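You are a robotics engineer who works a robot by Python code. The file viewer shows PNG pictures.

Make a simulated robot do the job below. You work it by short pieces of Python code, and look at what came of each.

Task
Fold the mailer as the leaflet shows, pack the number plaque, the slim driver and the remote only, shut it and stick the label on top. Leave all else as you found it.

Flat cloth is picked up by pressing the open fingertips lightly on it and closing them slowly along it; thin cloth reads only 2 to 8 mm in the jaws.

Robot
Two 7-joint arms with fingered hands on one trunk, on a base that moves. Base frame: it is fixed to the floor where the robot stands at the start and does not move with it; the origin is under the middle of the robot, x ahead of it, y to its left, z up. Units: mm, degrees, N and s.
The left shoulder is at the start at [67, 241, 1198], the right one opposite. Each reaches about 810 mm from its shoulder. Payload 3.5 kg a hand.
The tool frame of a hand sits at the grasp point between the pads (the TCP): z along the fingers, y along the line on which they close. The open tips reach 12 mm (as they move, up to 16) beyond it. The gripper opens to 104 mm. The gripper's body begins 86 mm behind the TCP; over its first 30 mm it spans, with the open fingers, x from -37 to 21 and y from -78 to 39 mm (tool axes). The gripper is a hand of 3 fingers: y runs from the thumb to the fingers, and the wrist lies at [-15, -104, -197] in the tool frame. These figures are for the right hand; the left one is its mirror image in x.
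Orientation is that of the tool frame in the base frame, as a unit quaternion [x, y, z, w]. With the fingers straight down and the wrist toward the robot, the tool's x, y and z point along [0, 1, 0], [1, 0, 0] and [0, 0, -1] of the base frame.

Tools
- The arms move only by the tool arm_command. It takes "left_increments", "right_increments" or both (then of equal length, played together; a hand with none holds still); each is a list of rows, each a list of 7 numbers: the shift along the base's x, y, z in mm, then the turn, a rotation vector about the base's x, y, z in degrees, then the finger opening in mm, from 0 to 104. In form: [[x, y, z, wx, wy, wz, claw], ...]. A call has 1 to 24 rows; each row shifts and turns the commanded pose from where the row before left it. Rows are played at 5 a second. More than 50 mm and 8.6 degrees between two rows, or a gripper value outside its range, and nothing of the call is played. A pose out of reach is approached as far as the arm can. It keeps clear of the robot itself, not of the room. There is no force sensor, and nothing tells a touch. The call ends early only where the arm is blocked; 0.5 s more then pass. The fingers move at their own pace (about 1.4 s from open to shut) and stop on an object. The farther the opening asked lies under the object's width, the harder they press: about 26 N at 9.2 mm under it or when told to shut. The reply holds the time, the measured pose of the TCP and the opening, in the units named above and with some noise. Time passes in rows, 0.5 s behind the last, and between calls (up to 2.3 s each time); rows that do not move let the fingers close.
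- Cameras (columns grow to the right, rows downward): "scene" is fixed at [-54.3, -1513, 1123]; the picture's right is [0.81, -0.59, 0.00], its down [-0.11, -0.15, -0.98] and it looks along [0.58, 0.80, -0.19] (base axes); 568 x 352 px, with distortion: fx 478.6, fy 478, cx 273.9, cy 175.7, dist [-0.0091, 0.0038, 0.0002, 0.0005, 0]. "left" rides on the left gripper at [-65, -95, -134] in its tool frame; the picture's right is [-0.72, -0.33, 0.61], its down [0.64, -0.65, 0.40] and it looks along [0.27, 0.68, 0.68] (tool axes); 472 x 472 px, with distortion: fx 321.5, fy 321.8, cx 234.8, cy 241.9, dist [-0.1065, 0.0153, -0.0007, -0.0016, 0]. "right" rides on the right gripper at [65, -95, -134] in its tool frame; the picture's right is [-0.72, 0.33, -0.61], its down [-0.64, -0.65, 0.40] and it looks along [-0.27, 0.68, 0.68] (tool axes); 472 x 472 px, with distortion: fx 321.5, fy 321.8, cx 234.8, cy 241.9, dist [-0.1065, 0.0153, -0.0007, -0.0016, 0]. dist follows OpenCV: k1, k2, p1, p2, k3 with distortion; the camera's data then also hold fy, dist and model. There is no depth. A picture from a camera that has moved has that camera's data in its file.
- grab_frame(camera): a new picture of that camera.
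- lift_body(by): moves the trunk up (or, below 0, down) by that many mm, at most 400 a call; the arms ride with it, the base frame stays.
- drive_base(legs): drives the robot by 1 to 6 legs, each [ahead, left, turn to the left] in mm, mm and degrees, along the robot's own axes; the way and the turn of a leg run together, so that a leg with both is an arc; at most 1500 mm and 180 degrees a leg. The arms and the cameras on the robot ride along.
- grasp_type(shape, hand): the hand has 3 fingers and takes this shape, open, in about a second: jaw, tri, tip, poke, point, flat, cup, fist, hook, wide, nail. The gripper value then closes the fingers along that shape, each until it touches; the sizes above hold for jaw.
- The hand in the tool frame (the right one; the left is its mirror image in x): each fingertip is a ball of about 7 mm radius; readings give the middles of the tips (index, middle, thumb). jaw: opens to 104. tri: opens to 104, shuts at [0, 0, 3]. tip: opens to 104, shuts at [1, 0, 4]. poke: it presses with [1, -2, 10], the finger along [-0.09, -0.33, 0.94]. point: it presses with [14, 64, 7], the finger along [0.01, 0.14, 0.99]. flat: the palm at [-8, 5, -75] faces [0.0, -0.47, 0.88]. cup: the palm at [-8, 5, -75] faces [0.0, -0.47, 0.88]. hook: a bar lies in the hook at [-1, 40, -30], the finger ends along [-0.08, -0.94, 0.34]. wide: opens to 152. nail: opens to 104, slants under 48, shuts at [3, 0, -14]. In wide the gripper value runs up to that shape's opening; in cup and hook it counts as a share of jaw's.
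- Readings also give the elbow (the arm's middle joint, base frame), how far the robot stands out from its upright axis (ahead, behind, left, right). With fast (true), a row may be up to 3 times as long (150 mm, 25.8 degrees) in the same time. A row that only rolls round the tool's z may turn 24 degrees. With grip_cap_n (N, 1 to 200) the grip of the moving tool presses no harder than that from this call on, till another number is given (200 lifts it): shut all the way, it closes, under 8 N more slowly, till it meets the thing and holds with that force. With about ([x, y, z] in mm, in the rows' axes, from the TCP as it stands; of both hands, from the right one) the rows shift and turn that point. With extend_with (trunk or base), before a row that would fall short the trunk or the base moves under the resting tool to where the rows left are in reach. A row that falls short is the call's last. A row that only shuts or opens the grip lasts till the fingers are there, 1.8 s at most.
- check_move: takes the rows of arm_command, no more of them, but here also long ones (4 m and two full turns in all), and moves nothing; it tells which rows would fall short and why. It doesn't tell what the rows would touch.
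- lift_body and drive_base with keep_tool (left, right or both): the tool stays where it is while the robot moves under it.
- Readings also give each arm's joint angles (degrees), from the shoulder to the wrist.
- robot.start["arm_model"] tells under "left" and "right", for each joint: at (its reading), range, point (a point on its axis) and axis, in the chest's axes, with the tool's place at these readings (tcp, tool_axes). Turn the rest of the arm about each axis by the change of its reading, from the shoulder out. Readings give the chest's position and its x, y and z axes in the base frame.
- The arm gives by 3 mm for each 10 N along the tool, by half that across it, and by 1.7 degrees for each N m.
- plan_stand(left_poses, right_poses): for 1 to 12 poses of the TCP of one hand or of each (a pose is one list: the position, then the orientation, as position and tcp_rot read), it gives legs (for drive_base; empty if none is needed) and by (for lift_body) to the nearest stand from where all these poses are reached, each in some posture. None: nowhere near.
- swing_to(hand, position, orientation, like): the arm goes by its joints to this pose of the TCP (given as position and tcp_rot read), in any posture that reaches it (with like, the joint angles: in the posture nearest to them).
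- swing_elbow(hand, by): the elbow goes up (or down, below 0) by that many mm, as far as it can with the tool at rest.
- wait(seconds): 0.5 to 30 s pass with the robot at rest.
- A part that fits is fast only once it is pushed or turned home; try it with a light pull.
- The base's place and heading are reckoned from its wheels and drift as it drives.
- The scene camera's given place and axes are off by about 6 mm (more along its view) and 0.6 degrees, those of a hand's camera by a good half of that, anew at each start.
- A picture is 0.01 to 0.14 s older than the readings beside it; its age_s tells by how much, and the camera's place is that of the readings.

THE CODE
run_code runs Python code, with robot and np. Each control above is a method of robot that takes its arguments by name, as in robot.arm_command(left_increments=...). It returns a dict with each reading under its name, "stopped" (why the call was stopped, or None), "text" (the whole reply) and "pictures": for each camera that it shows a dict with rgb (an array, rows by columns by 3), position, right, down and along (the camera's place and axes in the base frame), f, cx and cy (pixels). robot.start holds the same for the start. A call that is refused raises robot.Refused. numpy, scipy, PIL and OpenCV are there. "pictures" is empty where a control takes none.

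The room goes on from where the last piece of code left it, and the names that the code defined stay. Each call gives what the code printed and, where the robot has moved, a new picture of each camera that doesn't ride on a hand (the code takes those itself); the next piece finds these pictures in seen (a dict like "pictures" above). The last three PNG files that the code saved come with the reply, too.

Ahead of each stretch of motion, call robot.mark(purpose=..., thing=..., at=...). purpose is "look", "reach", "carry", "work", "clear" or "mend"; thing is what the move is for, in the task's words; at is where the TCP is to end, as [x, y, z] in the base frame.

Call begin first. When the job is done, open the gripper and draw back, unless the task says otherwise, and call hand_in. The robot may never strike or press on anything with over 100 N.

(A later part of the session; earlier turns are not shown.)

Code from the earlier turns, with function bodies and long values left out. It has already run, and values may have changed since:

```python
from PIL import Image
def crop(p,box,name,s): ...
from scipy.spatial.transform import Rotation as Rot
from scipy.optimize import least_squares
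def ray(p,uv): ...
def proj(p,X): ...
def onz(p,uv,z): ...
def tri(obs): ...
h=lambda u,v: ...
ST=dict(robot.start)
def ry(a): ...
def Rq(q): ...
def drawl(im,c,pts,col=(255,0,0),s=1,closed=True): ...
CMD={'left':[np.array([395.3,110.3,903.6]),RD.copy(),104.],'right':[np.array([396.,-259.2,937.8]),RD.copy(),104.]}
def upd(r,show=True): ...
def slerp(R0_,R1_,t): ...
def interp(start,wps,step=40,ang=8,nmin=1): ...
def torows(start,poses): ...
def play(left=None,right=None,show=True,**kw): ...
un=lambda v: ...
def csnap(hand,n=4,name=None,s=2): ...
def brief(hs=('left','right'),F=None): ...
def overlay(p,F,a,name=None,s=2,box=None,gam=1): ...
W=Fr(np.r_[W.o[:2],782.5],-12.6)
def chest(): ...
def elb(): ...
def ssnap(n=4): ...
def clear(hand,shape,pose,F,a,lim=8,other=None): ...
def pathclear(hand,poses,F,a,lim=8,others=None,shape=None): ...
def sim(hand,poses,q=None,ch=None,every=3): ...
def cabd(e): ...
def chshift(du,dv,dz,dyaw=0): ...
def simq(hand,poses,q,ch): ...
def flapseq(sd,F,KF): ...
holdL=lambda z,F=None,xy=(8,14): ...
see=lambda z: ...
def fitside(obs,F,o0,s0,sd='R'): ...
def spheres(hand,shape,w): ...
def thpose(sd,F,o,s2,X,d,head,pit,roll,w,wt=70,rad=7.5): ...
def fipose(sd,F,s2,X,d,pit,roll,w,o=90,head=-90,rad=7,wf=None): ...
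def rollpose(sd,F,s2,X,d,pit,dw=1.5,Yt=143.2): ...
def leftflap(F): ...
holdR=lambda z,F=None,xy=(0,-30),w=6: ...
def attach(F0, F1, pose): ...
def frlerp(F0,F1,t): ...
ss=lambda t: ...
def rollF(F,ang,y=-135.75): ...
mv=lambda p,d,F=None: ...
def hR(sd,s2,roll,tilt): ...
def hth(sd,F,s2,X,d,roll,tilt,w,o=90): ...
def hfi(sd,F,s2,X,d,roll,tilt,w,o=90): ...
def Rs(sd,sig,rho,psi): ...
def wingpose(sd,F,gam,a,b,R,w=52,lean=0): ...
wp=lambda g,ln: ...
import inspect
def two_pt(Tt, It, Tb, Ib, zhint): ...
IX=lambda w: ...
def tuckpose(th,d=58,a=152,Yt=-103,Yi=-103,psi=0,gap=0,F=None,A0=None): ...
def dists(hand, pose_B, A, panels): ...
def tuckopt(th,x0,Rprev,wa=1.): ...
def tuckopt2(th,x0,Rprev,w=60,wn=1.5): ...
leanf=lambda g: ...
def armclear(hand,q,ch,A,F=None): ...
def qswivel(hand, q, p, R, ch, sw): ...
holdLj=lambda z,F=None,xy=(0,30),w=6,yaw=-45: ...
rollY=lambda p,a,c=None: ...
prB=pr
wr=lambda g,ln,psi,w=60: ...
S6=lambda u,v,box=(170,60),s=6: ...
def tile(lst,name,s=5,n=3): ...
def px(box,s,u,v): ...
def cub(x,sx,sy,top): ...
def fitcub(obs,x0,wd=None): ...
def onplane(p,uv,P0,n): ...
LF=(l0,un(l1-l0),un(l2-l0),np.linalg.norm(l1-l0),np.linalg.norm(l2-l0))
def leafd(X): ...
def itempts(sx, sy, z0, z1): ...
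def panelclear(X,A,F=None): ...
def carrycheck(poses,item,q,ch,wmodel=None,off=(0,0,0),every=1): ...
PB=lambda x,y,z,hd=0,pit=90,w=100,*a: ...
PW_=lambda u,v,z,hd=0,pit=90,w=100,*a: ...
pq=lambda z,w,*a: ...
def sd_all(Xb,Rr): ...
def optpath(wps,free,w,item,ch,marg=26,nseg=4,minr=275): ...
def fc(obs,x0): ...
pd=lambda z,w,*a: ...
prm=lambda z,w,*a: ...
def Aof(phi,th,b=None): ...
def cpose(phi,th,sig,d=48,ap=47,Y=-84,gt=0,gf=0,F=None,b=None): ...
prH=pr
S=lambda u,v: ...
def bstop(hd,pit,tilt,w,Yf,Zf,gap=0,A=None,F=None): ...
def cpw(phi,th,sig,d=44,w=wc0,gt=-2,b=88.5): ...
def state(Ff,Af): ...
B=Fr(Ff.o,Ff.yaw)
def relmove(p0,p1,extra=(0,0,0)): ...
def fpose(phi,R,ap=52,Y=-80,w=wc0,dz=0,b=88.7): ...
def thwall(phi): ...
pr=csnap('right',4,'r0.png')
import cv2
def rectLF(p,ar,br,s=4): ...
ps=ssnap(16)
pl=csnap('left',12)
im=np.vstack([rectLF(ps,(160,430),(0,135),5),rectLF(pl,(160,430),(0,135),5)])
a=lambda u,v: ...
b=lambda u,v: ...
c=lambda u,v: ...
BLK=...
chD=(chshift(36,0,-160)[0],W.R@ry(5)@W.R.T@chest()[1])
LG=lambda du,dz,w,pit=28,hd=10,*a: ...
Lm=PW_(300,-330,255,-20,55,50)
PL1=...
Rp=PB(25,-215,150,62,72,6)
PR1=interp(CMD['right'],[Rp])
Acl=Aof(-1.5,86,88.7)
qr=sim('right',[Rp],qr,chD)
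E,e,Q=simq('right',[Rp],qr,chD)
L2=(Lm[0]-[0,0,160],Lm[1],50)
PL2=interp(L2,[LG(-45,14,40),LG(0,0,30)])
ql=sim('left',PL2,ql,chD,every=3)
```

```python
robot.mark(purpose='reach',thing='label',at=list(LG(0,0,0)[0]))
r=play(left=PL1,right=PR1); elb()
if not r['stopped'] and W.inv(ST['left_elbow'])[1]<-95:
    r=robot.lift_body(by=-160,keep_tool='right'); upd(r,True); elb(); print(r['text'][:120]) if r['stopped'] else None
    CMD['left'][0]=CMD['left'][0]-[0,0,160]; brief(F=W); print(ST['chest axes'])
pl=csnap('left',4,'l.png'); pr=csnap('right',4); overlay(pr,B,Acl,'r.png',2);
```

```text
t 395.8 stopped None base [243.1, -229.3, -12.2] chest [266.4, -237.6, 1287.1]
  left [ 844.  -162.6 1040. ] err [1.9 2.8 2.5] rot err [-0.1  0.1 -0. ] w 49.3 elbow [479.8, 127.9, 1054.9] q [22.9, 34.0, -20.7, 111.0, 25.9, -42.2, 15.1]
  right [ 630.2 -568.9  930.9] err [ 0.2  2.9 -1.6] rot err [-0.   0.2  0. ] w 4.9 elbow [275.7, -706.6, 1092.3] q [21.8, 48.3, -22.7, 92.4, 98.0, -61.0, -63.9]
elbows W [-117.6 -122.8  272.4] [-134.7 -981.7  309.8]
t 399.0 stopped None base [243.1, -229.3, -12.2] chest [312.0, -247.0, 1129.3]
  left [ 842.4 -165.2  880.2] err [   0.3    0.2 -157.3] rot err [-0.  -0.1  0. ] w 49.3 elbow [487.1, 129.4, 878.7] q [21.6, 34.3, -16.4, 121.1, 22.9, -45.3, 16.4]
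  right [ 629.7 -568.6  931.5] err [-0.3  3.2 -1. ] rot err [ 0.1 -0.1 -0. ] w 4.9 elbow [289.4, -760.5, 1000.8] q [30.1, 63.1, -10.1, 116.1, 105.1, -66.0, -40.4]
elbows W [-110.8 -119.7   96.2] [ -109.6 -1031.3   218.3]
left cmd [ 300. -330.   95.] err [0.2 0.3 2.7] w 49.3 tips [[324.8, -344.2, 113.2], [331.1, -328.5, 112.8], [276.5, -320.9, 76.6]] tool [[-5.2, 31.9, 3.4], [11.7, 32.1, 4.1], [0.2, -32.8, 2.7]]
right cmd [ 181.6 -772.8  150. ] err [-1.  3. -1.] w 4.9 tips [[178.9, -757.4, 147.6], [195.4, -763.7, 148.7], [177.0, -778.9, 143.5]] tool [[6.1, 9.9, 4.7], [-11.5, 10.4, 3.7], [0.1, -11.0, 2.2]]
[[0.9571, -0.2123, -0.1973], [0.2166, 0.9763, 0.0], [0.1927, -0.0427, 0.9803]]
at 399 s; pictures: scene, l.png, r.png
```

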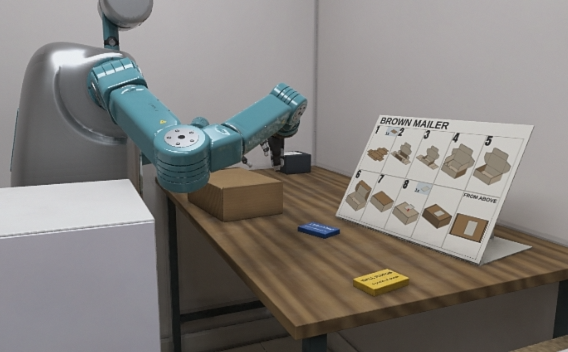

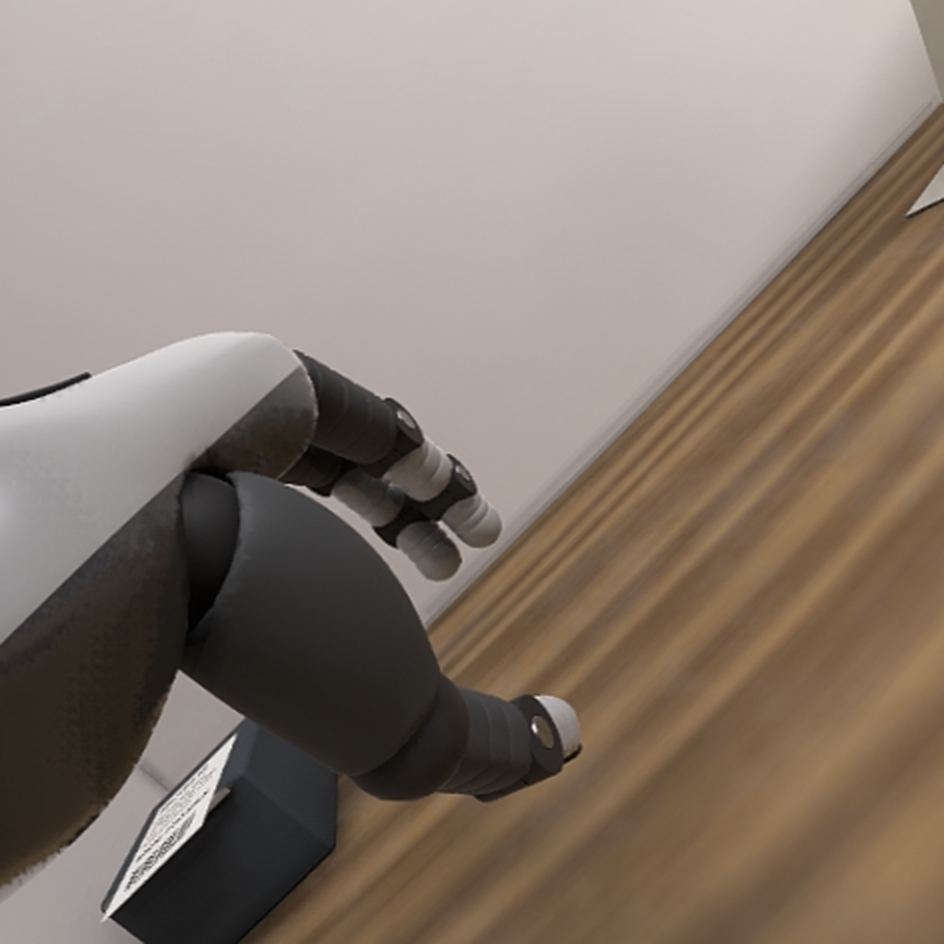

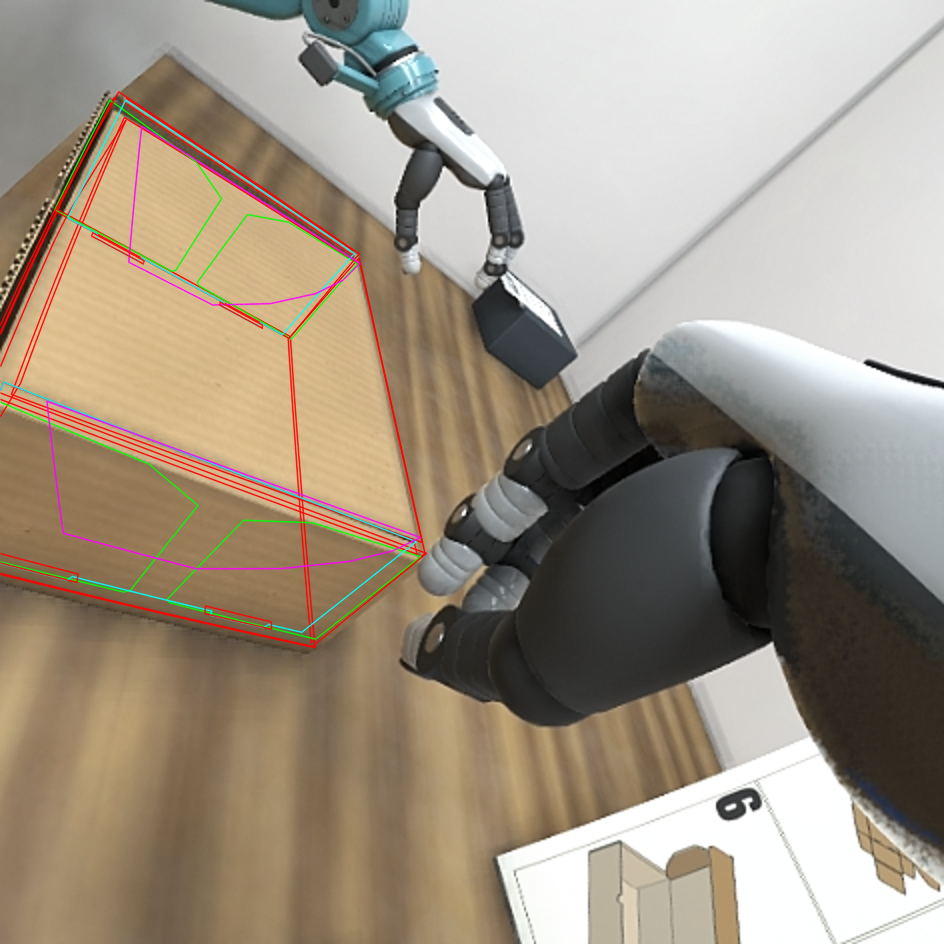

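```python
plL0=pl; prL0=pr
PL2=interp(CMD['left'],[LG(-48,8,40)]); sim('left',PL2,every=3)
r=play(left=PL2); elb(); brief(('left',),F=W)
pl=csnap('left',6); LBc=np.array([[460,-57,71.5],[460,-136,71.5],[575,-134,71.5],[575,-55,71.5]])
im=np.array(Image.fromarray(pl['rgb']).resize((944,944),Image.BICUBIC)); drawl(im,pl,W.p(LBc),(255,0,0),2); Image.fromarray(im).save('l.png')
crop(pl,(150,200,400,450),'a.png',4); pr=csnap('right',6); crop(pr,(170,70,320,220),'b.png',6)
```

```text
l 2 e0.0 q [ 17  31  -6 108  14 -26  16] sw 36 elb [-126 -134   86] wr [ 141 -190  148]
l 5 e0.0 q [23 22  3 86  6 -5 14] sw 24 elb [ -94 -170   76] wr [ 183 -138   97]
l 6 e0.0 q [28 19  7 76  4  3 13] sw 19 elb [ -72 -181   80] wr [ 202 -121   79]
t 400.8 stopped None base [243.1, -229.3, -12.2] chest [311.9, -246.9, 1129.2]
  left [1013.6   34.8  863.7] err [-0.4 -0.1  2.2] rot err [-0.  -0.1 -0.1] w 40.2 elbow [511.7, 60.2, 861.8] q [28.1, 19.6, 6.5, 76.7, 4.4, 3.1, 12.4]
  right [ 629.7 -568.5  931.1] err [-0.3  3.3 -1.4] rot err [ 0.1 -0.1 -0. ] w 4.9 elbow [289.4, -760.5, 1000.8] q [30.1, 63.0, -10.1, 116.1, 105.0, -66.0, -40.4]
elbows W [ -71.7 -181.9   79.3] [ -109.6 -1031.3   218.3]
left cmd [424. -97.  79.] err [-0.3 -0.2  2.2] w 40.2 tips [[440.4, -100.1, 103.6], [438.4, -83.5, 103.3], [413.3, -100.0, 54.8]] tool [[-5.8, 27.3, 3.6], [10.9, 27.4, 4.5], [-1.0, -28.4, 2.9]]
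at 401 s; pictures: scene, l.png, a.png, b.png
```

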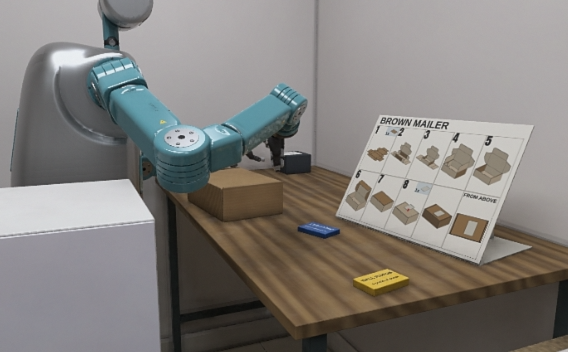

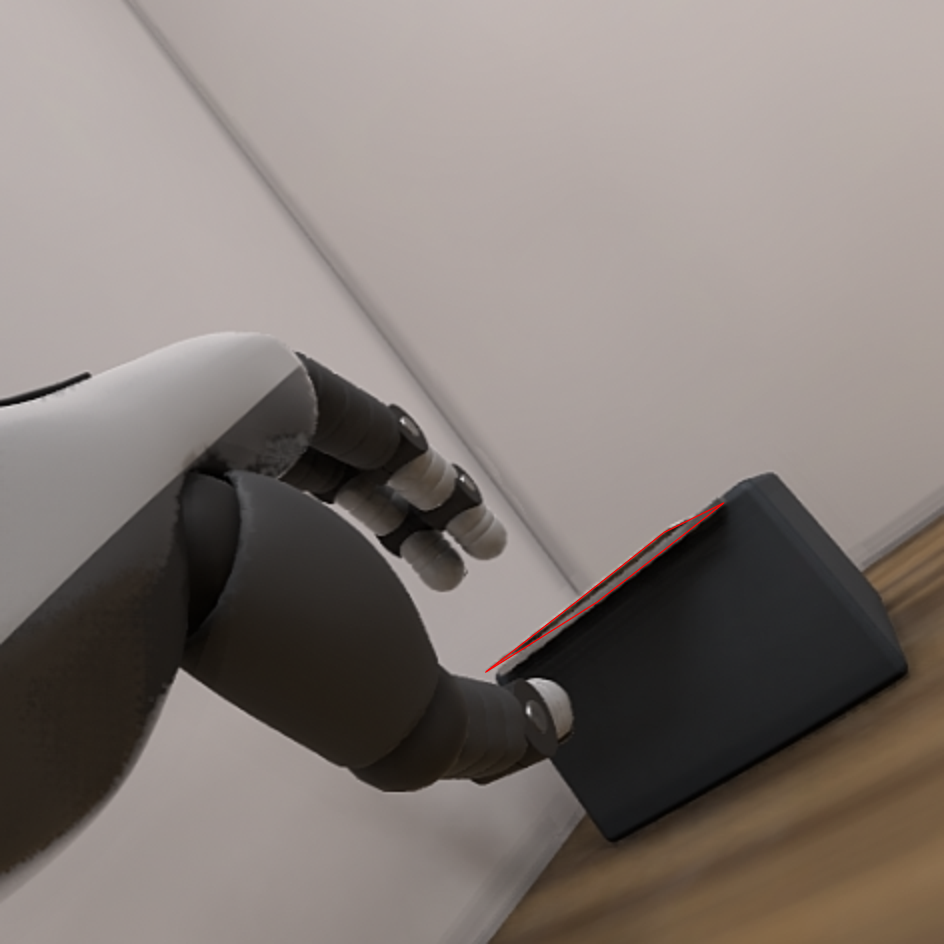

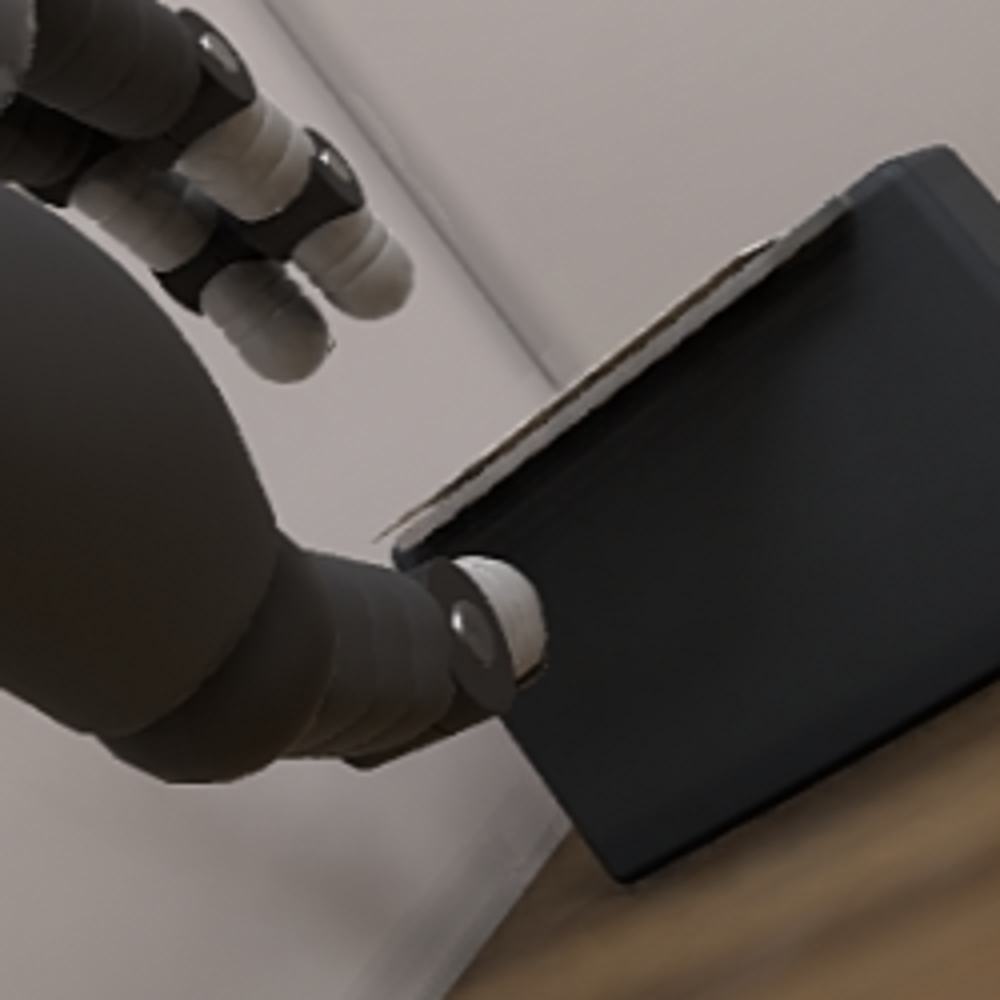

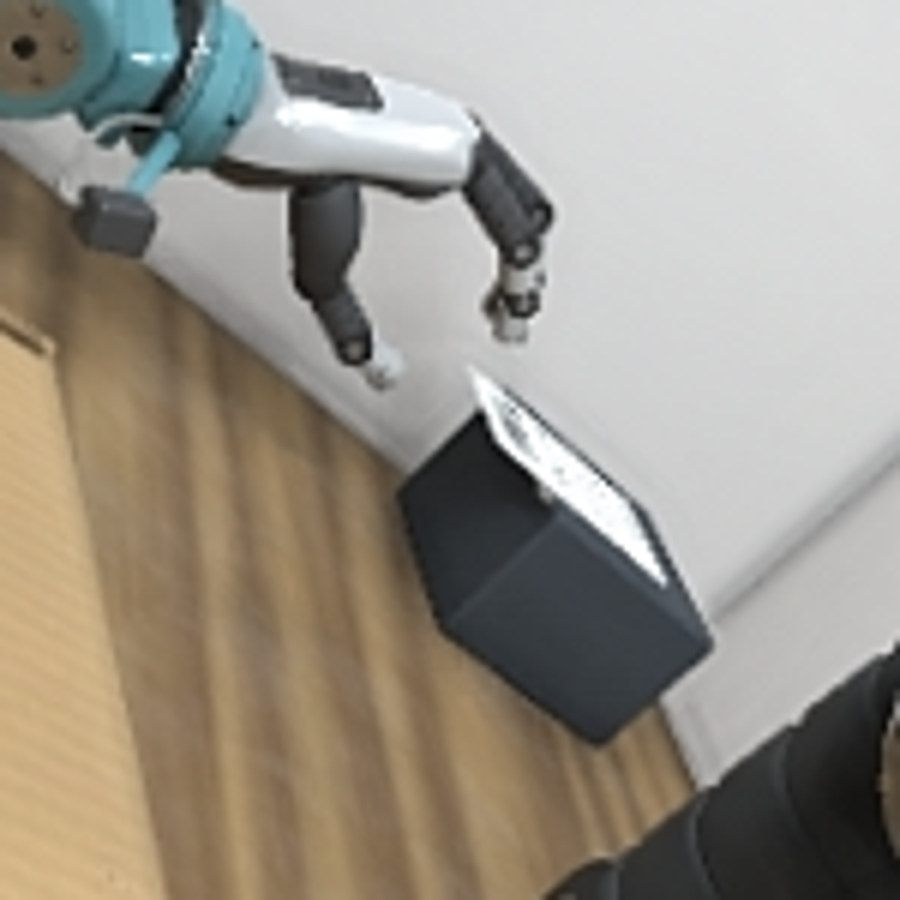

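```python
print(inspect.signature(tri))
a=lambda u,v:px((150,200),4,u,v); b=lambda u,v:px((170,70),6,u,v); aH=lambda u,v:px((5,110),6,u,v)
def tr3(obs):
    A_=np.zeros((3,3)); b_=np.zeros(3)
    for p,uv in obs:
        d=un(ray(p,np.array(uv,float))); Pm=np.eye(3)-np.outer(d,d); A_+=Pm; b_+=Pm@p['position']
    X=np.linalg.solve(A_,b_); return W.inv(X).round(1),[np.round(proj(p,X)-uv,1).tolist() for p,uv in obs]
print(tr3([(pl,a(373,541)),(pr,b(470,367)),(prH,aH(235,591)),(plL0,h(102,921))]))
print(tr3([(pl,a(742,252)),(pr,b(497,448)),(prH,aH(311,505)),(plL0,h(205,822))]))
print(tr3([(pr,b(667,585)),(prH,aH(184,192)),(plL0,h(237,737))]))
```

```text
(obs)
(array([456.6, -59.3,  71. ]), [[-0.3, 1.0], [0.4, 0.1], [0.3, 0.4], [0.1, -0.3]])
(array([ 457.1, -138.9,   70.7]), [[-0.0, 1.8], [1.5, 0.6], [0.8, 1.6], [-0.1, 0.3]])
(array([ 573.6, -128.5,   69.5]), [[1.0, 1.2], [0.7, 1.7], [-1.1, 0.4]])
at 401 s; pictures: none, as the robot has not moved
```

```python
LG=lambda du,dz,w,pit=28,hd=10,*a:PW_(470+du,-99.5,71+dz,hd,pit,w,*a)
robot.mark(purpose='reach',thing='label',at=list(LG(0,0,0)[0]))
r=play(left=[LG(-30,5,34),LG(-13,2,28),LG(0,0,24),LG(0,0,0),LG(0,0,0)]); elb(); brief(('left',),F=W)
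pl=csnap('left',6); crop(pl,(150,180,400,430),'a.png',4); pr=csnap('right',6); crop(pr,(190,85,320,215),'b.png',7)
```

```text
t 403.7 stopped None base [243.1, -229.3, -12.2] chest [311.8, -247.1, 1129.3]
  left [1059.6   23.6  858. ] err [1.3 1.2 4.5] rot err [ 0.1 -0.5  0.1] w 3.3 elbow [560.9, 40.0, 883.6] q [39.2, 18.3, 3.4, 59.7, 3.2, 10.2, 11.2]
  right [ 630.8 -568.4  931.3] err [ 0.8  3.4 -1.2] rot err [ 0.1 -0.1 -0. ] w 4.9 elbow [291.0, -761.4, 1000.7] q [30.1, 63.0, -10.1, 116.0, 105.0, -66.0, -40.4]
elbows W [ -19.3 -190.9  101.1] [ -107.8 -1031.8   218.2]
left cmd [470.  -99.5  71. ] err [1.  1.4 4.5] w 3.3 tips [[477.4, -100.7, 79.0], [476.0, -87.4, 80.5], [471.0, -97.5, 70.1]] tool [[-3.7, 5.8, 3.6], [9.6, 7.5, 3.7], [0.6, -4.7, 2.6]]
at 404 s; pictures: scene, a.png, b.png
```

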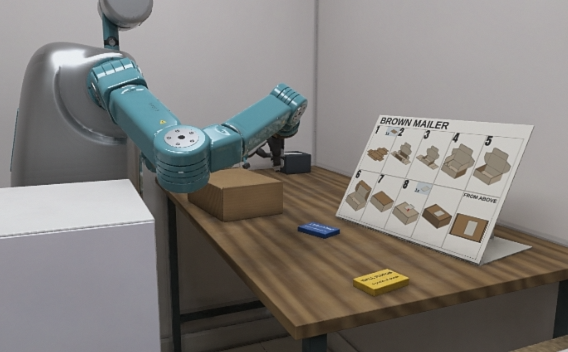

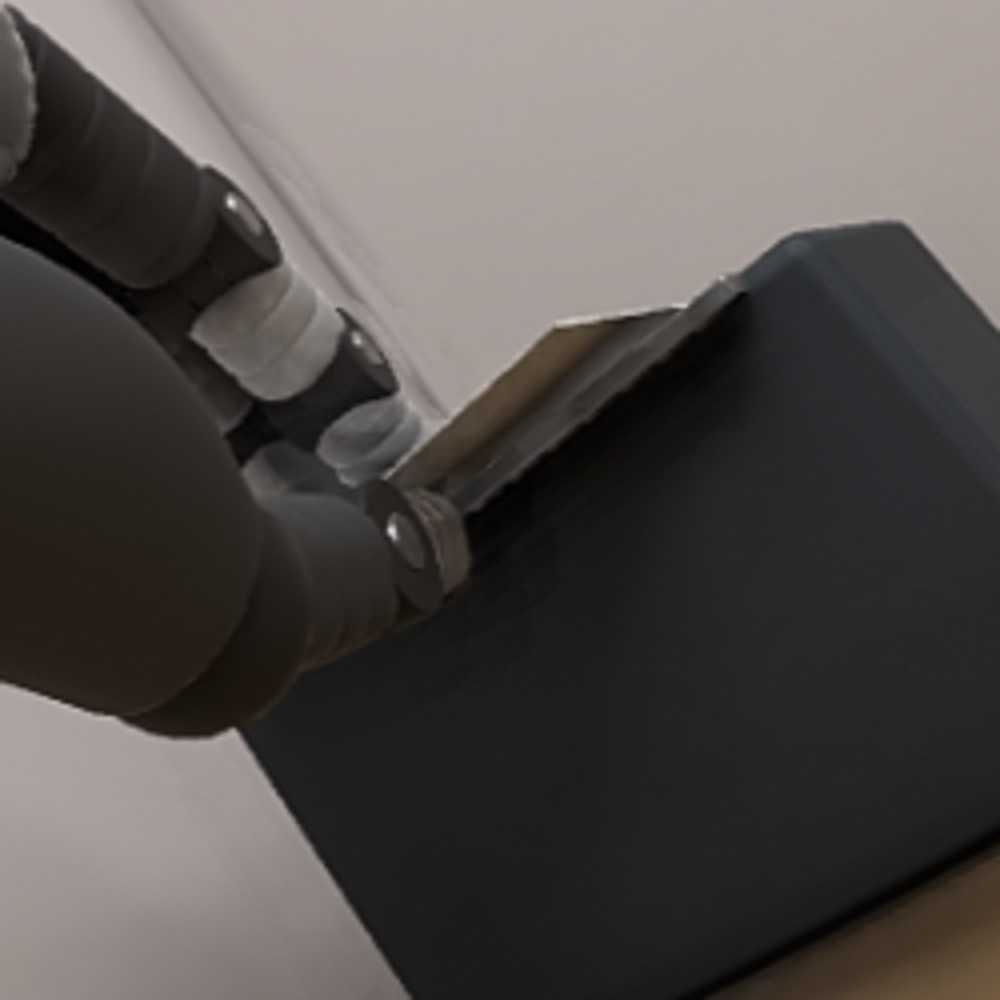

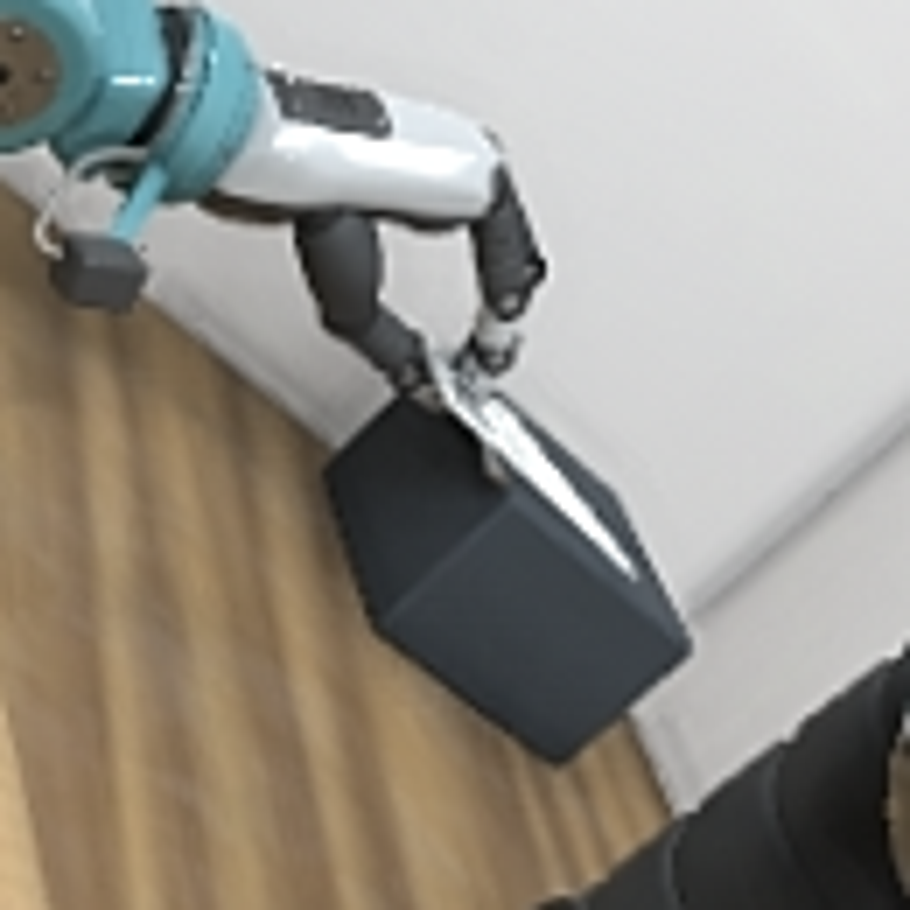

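```python
robot.mark(purpose='carry',thing='label',at=list(B.p([-45,-19,110])))
r=play(left=[LG(-3,4,0),LG(-8,10,0),LG(-15,18,0),LG(-24,27,0)]); brief(('left',),F=W)
pl=csnap('left',6); crop(pl,(150,180,450,460),'a.png',3.5); pr=csnap('right',6); crop(pr,(190,85,320,215),'b.png',7)
```

```text
t 405.1 stopped None base [243.1, -229.3, -12.2] chest [312.2, -247.1, 1129.2]
  left [1037.9   27.8  880.7] err [3.  0.1 0.2] rot err [0.1 0.1 0. ] w 2.1 elbow [533.2, 55.0, 873.2] q [33.5, 19.6, 5.1, 72.9, 4.1, 1.7, 12.0]
  right [ 631.2 -568.4  931.2] err [ 1.2  3.4 -1.3] rot err [ 0.1 -0.1 -0. ] w 4.9 elbow [291.0, -761.4, 1000.7] q [30.1, 63.0, -10.1, 116.0, 105.0, -66.0, -40.4]
left cmd [446.  -99.5  98. ] err [2.9 0.8 0.2] w 2.1 tips [[454.2, -100.5, 101.5], [452.3, -87.8, 101.8], [447.7, -99.6, 93.7]] tool [[-2.7, 5.2, 2.8], [10.2, 5.6, 2.9], [-0.7, -4.6, 0.9]]
at 405 s; pictures: scene, a.png, b.png
```

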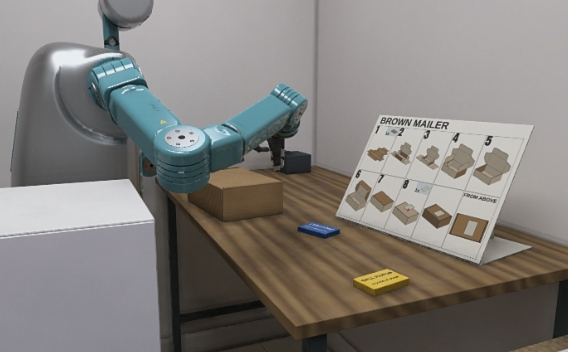

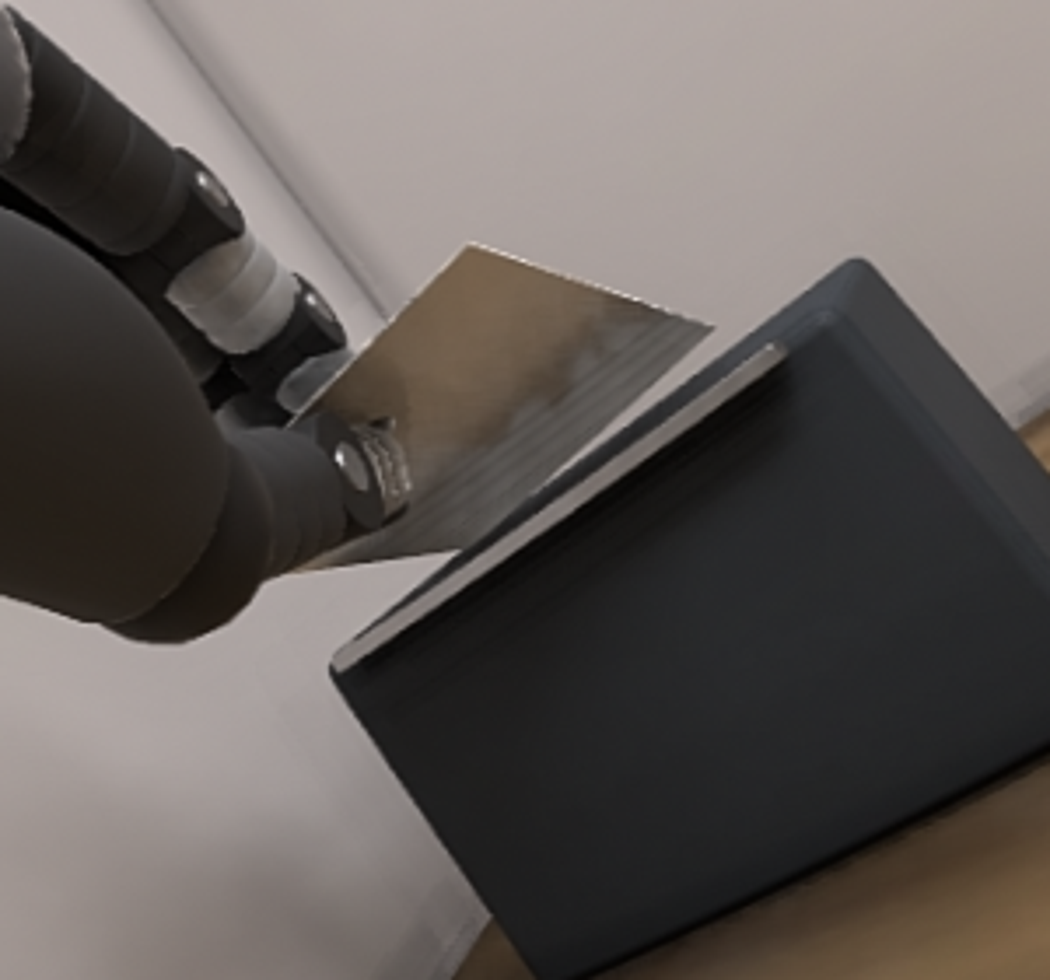

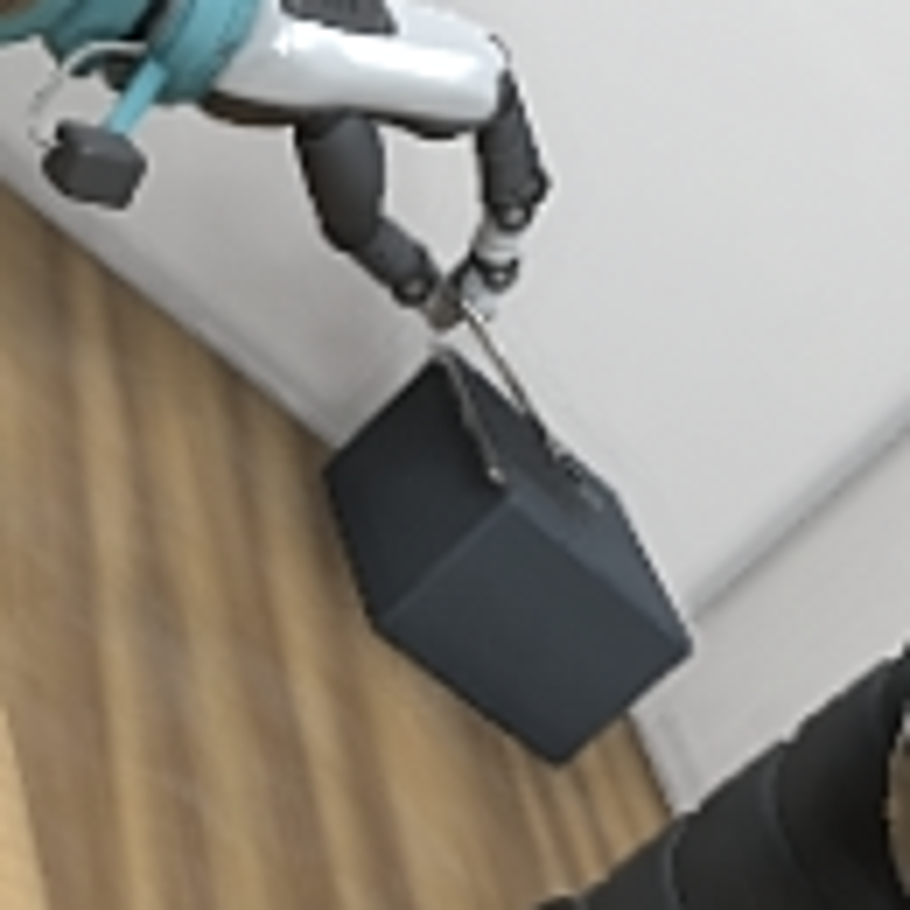

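```python
r=robot.lift_body(by=130,keep_tool='right'); upd(r,True); elb(); CMD['left'][0]=CMD['left'][0]+[0,0,130]; brief(F=W)
pl=csnap('left',6,'l.png'); pr=csnap('right',6); crop(pr,(220,20,380,180),'b.png',6); ps=ssnap(6); crop(ps,(240,110,340,190),'s.png',9)
Lp=(np.array(ST['left_position']),Rq(ST['left_tcp_rot']))
```

```text
t 407.5 stopped None base [243.1, -229.3, -12.2] chest [275.3, -238.0, 1255.7]
  left [1035.7   28.1 1011.6] err [  0.8   0.4 131.1] rot err [0.1 0.1 0.1] w 2.9 elbow [531.9, 52.0, 1023.4] q [36.1, 19.1, 2.3, 60.7, 3.8, 5.7, 11.4]
  right [ 631. -568.  929.] err [ 1.   3.8 -3.5] rot err [0.2 0.  0. ] w 4.9 elbow [275.0, -720.7, 1073.0] q [22.3, 51.2, -20.3, 98.2, 98.7, -61.7, -59.0]
elbows W [ -50.2 -185.5  240.9] [-132.3 -995.6  290.5]
left cmd [446.  -99.5 228. ] err [0.7 0.6 1.1] w 2.9 tips [[451.9, -104.4, 234.0], [450.0, -87.9, 232.7], [445.7, -100.3, 224.4]] tool [[-6.3, 6.3, 1.4], [10.2, 5.6, 2.9], [-1.2, -4.7, 1.1]]
right cmd [ 181.6 -772.8  150. ] err [ 0.2  3.9 -3.5] w 4.9 tips [[180.0, -756.6, 145.1], [196.5, -762.8, 146.2], [178.1, -778.0, 141.0]] tool [[6.1, 9.9, 4.7], [-11.5, 10.4, 3.7], [0.1, -11.0, 2.2]]
at 408 s; pictures: scene, l.png, b.png, s.png
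```

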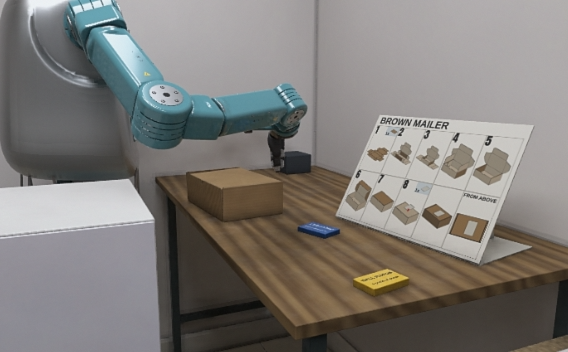

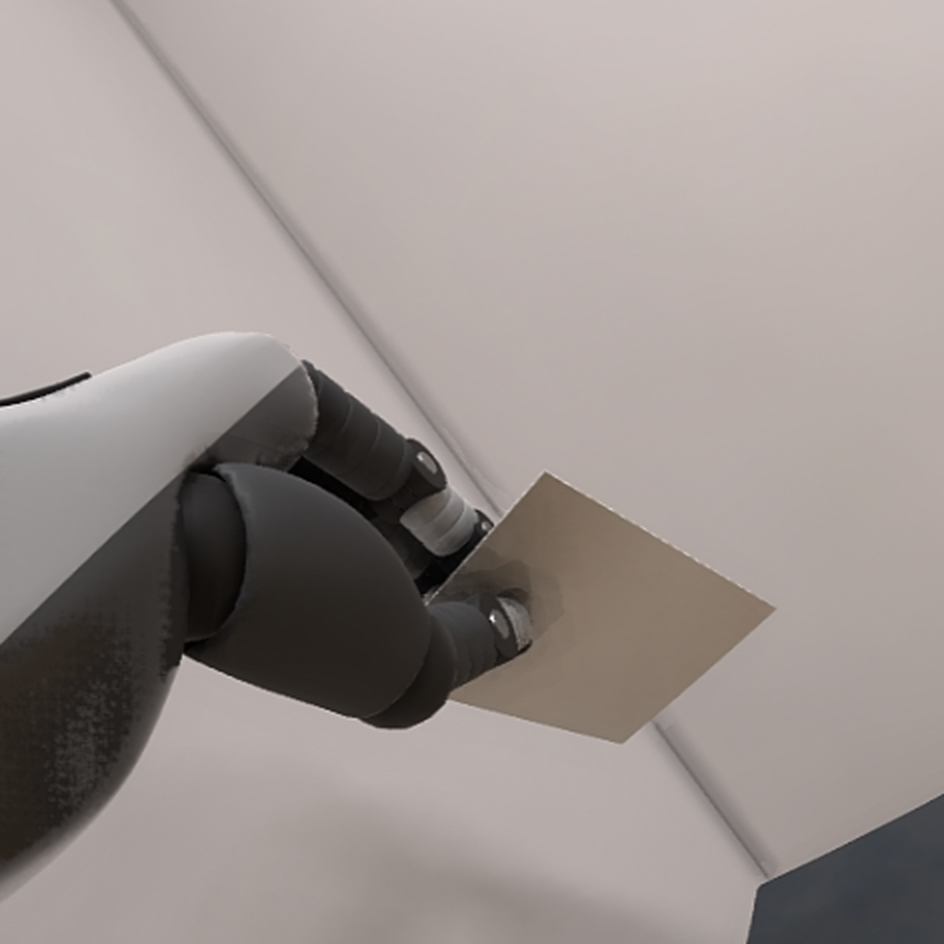

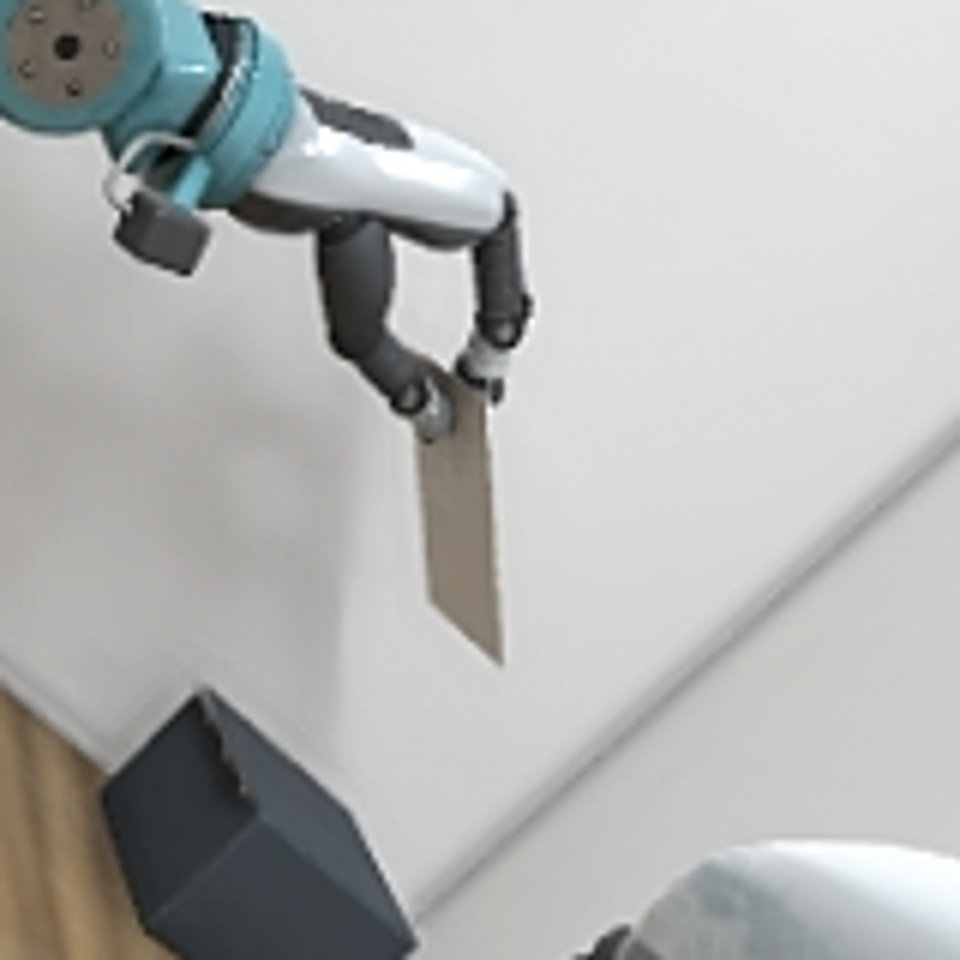

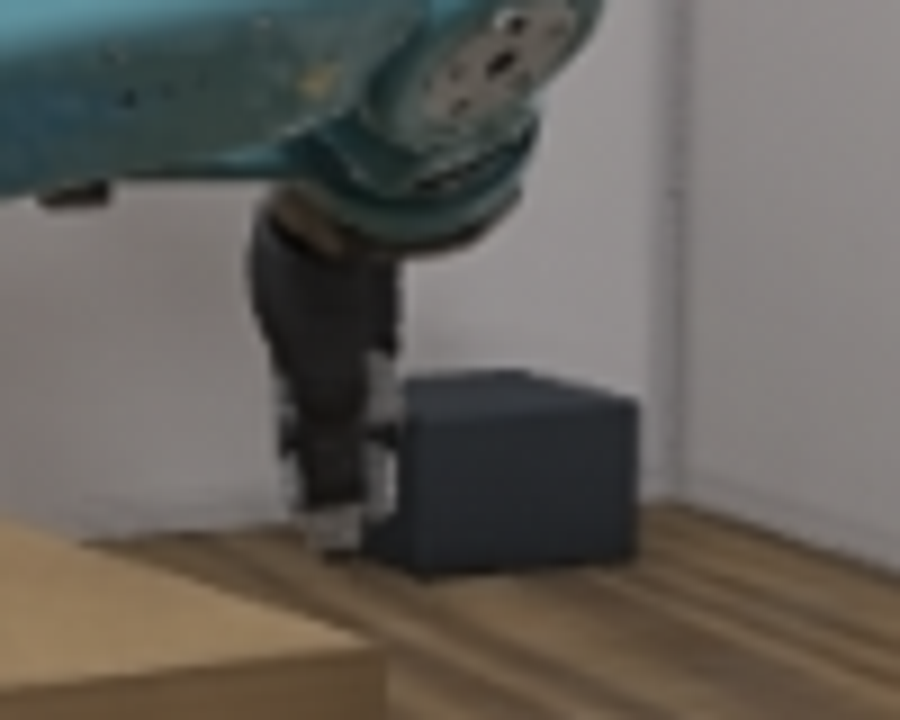

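```python
b=lambda u,v:px((220,20),6,u,v)
LL,LW=115.,78.
def labpts(x,pose,L=None,Wd=None):
    Rl=pose[1]@Rot.from_rotvec(x[3:6]).as_matrix()@np.array([[0,1,0],[0,0,1],[1,0,0.]]); o=pose[0]+pose[1]@x[:3]
    return o,Rl
def fitlab(pose,obs,lines=(),x0=None,dims=False):
    def f(x):
        o,Rl=labpts(x,pose); L,Wd=(x[6],x[7]) if dims else (LL,LW); P=lambda s:o+Rl@[s[0]*L/2,s[1]*Wd/2,0]; r=[]
        for p,s,uv in obs: r+=list(proj(p,P(s))-uv)
        for p,s1,s2,uv in lines:
            n=un(np.cross(P(s1)-p['position'],P(s2)-p['position'])); r.append(n@un(ray(p,uv))*p['f'])
        q=(pose[0]+pose[1]@[0,.5,2]-o)@Rl; r.append(q[2]*.5)
        return np.array(r)
    s=least_squares(f,np.array([0,0,42,0,0,0.]+([115,78] if dims else []) if x0 is None else x0),loss='soft_l1'); o,Rl=labpts(s.x,pose)
    print('centre in tool',s.x[:3].round(1),'rot',np.degrees(s.x[3:6]).round(1),s.x[6:].round(1),'res',s.fun.round(1),'pinch on label',((pose[0]+pose[1]@[0,.5,2]-o)@Rl).round(1)); return s.x
XL=fitlab(Lp,[(pl,(-1,-1),h(545,472)),(pl,(1,-1),h(776,608)),(pl,(1,1),h(622,743)),(pr,(1,-1),b(503,668)),(pr,(1,1),b(430,600))],[(pl,(1,1),(-1,1),h(456,703)),(pl,(-1,1),(-1,-1),h(430,597)),(pr,(1,-1),(-1,-1),b(487,430)),(pr,(1,1),(-1,1),b(417,440))],dims=True)
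o,Rl=labpts(XL,Lp); print((W.R.T@Rl).round(2))
```

```text
centre in tool [-8.6 -5.9 36.2] rot [ 7.3 -8.3 -2.7] [114.   75.9] res [-0.5 -0.3  0.2  0.1 -0.7  0.1  0.1  0.5 -0.   0.5 -0.6 -0.8 -0.1  0.3  1.1] pinch on label [-35.6   3.4   2.2]
[[ 0.8 -0.1  0.6]
 [-0.   1.   0.1]
 [-0.6 -0.1  0.8]]
at 408 s; pictures: none, as the robot has not moved
```

```python
LL,LW=114.,76.
ZL=lambda X:87.4-(90.4-X)*np.tan(np.radians(1.4))   # lid top
def placepose(beta,dz=0,x=None,w=0,F=None,c=(0,-19)):
    x=XL if x is None else x; F=F or B
    Rl=ry(beta); far=np.array([c[0]+LL/2,c[1],ZL(57)+dz+.3]); o=far-Rl@[LL/2,0,0]
    Rt=Rl@(Rot.from_rotvec(x[3:6]).as_matrix()@np.array([[0,1,0],[0,0,1],[1,0,0.]])).T
    return (F.p(o-Rt@x[:3]),F.R@Rt,w)
for beta in (25,30):
    P=placepose(beta); print(beta,B.inv(P[0]).round(0),'wrist W',W.inv(P[0]+P[1]@[15,-104,-197]).round(0),'cam W',W.inv(P[0]+P[1]@[-65,-100,-139]).round(0),clear('left','jaw',(P[0],P[1],3),B,Acl,25))
P=placepose(27)
for du,dv in ((-90,0),(-130,0),(-170,0),(-130,-50)):
    sh=-W.R@np.array([du,dv,0.]); st=tuple(CMD['left'])
    way=[(P[0]+sh+[0,0,70],P[1],0),(P[0]+sh,P[1],0)]
    rows=torows(CMD['left'],interp(st,way,step=48,ang=8))
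    t=robot.check_move(left_increments=rows)['text']; print(du,dv,len(rows),t[:260].replace('\n',' | '))
    ch=chshift(du,dv,0); st2=(st[0]-sh,st[1],0); E,e,Q=simq('left',interp(st2,[(P[0]+[0,0,70],P[1],0),P]),np.array(ST['left_joint angles']),ch); print('   elbow',E[-1].round(0),'vmax',E[:,1].max().round(0),Q[-1].round(0),e.max().round(1))
```

```text
25 [-28. -16. 128.] wrist W [-112. -614.   89.] cam W [ -39. -677.   68.] {'th0-f': 13, 'th1-f': 13, 'th0-lid': 15, 'th1-lid': 15, 'th0-tuck': 15, 'th1-tuck': 15, 'th2-lid': 20}
30 [-24. -16. 135.] wrist W [-110. -614.  116.] cam W [ -39. -677.   89.] {}
-90 0 14 every row is in reach | left fingertips at the last pose, as now bent (base frame): [[692.0, -393.0, 920.0], [692.0, -377.0, 920.0], [688.0, -387.0, 911.0]]
   elbow [-282. -415.  199.] vmax -214.0 [  6. -22. -41.  58.  46.  67. -70.] 0.0
-130 0 13 every row is in reach | left fingertips at the last pose, as now bent (base frame): [[731.0, -402.0, 920.0], [731.0, -386.0, 920.0], [726.0, -396.0, 911.0]]
   elbow [-280. -419.  209.] vmax -214.0 [ 15. -23. -41.  50.  51.  68. -69.] 0.0
-170 0 13 left hand would fall short: row 13 (row 13: the arm would meet the robot's body; short by 11.0 mm and 0.0 degrees; the last pose is in reach with the trunk moved by -50.0 mm; with extend_with the robot looks for a place from which the rows are in reach) | left f
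   elbow [-268. -421.  229.] vmax -216.0 [ 27. -23. -49.  37.  65.  73. -66.] 0.0
-130 -50 13 every row is in reach | left fingertips at the last pose, as now bent (base frame): [[742.0, -353.0, 920.0], [742.0, -337.0, 920.0], [737.0, -347.0, 911.0]]
   elbow [-318. -449.  193.] vmax -263.0 [  6. -20. -31.  64.  41.  57. -66.] 0.0
at 408 s; pictures: scene
```

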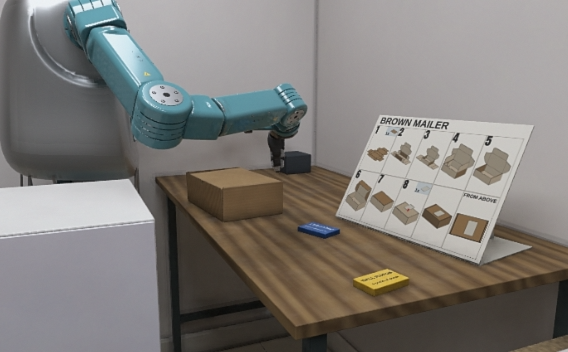

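```python
for beta in (28,36):
  P=placepose(beta)
  for du,dv in ((0,0),(-50,0),(-100,0),(-100,-40)):
    sh=-W.R@np.array([du,dv,0.]); st=tuple(CMD['left'])
    way=[(P[0]+sh+[0,0,70],P[1],0),(P[0]+sh,P[1],0),mv((P[0]+sh,P[1],0),[-38,0,8]),mv((P[0]+sh,P[1],0),[-38,150,50])]
    rows=torows(CMD['left'],interp(st,way,step=48,ang=8))
    t=robot.check_move(left_increments=rows)['text']; print(beta,du,dv,len(rows),t.split('\n')[0][:230])
```

```text
28 0 0 20 left hand would fall short: row 19, 20 (row 19: the arm would meet the robot's body; short by 28.0 mm and 0.0 degrees; the last pose is in reach with the trunk moved by 50.0 mm; with extend_with the robot looks for a place from wh
28 -50 0 19 every row is in reach
28 -100 0 19 every row is in reach
28 -100 -40 18 every row is in reach
36 0 0 20 left hand would fall short: row 13, 17, 18, 19, 20 (row 13: the arm would meet the robot's body; short by 21.0 mm and 0.0 degrees; the last pose is in reach with the trunk moved by 50.0 mm; with extend_with the robot looks for a p
36 -50 0 19 left hand would fall short: row 18, 19 (row 18: the arm would meet the robot's body; short by 6.0 mm and 0.0 degrees; the last pose is in reach with the trunk moved by 50.0 mm; with extend_with the robot looks for a place from whi
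36 -100 0 19 every row is in reach
36 -100 -40 18 every row is in reach
at 408 s; pictures: scene
```

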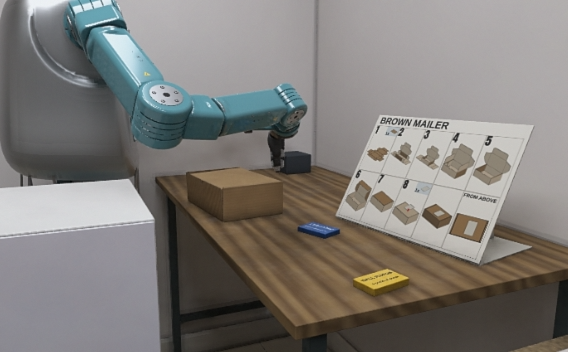

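```python
r=robot.drive_base(legs=[[-100,0,0]],keep_tool='right'); upd(r,True); elb()
CMD['left']=[np.array(ST['left_position'],float),Rq(ST['left_tcp_rot']),0]; brief(F=B)
P=placepose(28); H=mv(P,[0,0,25])
PLc=interp(CMD['left'],[mv(P,[10,70,62]),H],step=40)
pathclear('left',[(p[0],p[1],3) for p in PLc],B,Acl,25); E,e,Q=simq('left',PLc,np.array(ST['left_joint angles']),None); print(E[:,1].max(),len(PLc))
print(robot.check_move(left_increments=torows(CMD['left'],PLc))['text'].split('\n')[0])
```

```text
t 410.3 stopped None base [145.2, -208.3, -12.4] chest [176.6, -216.1, 1254.7]
  left [ 938.1   53.3 1012.3] err [-96.8  25.6   1.8] rot err [0.  0.1 0.2] w 2.1 elbow [435.4, 75.7, 1024.8] q [36.0, 19.1, 2.3, 60.7, 3.8, 5.7, 11.4]
  right [ 631.  -565.3  930.5] err [ 1.   6.5 -2. ] rot err [ 0.1 -0.1 -0. ] w 4.9 elbow [277.5, -663.4, 1076.4] q [44.0, 37.5, -27.0, 69.4, 95.2, -70.6, -67.8]
elbows W [-149.5 -183.4  242.3] [-142.4 -939.1  293.9]
left cmd [267.3 438.4 229.8] err [0. 0. 0.] w 2.1 tips [[271.8, 432.7, 233.0], [271.8, 446.9, 232.6], [266.2, 437.1, 225.1]] tool [[-5.9, 4.8, 2.1], [8.2, 4.8, 3.1], [-1.2, -4.7, 1.1]]
right cmd [  25. -215.  150.] err [ 0.3  6.5 -2. ] w 4.9 tips [[25.1, -196.0, 146.6], [40.7, -204.1, 147.7], [20.7, -217.0, 142.5]] tool [[6.1, 9.9, 4.7], [-11.5, 10.4, 3.7], [0.1, -11.0, 2.2]]
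-211.44210101805356 14
every row is in reach
at 410 s; pictures: scene
```

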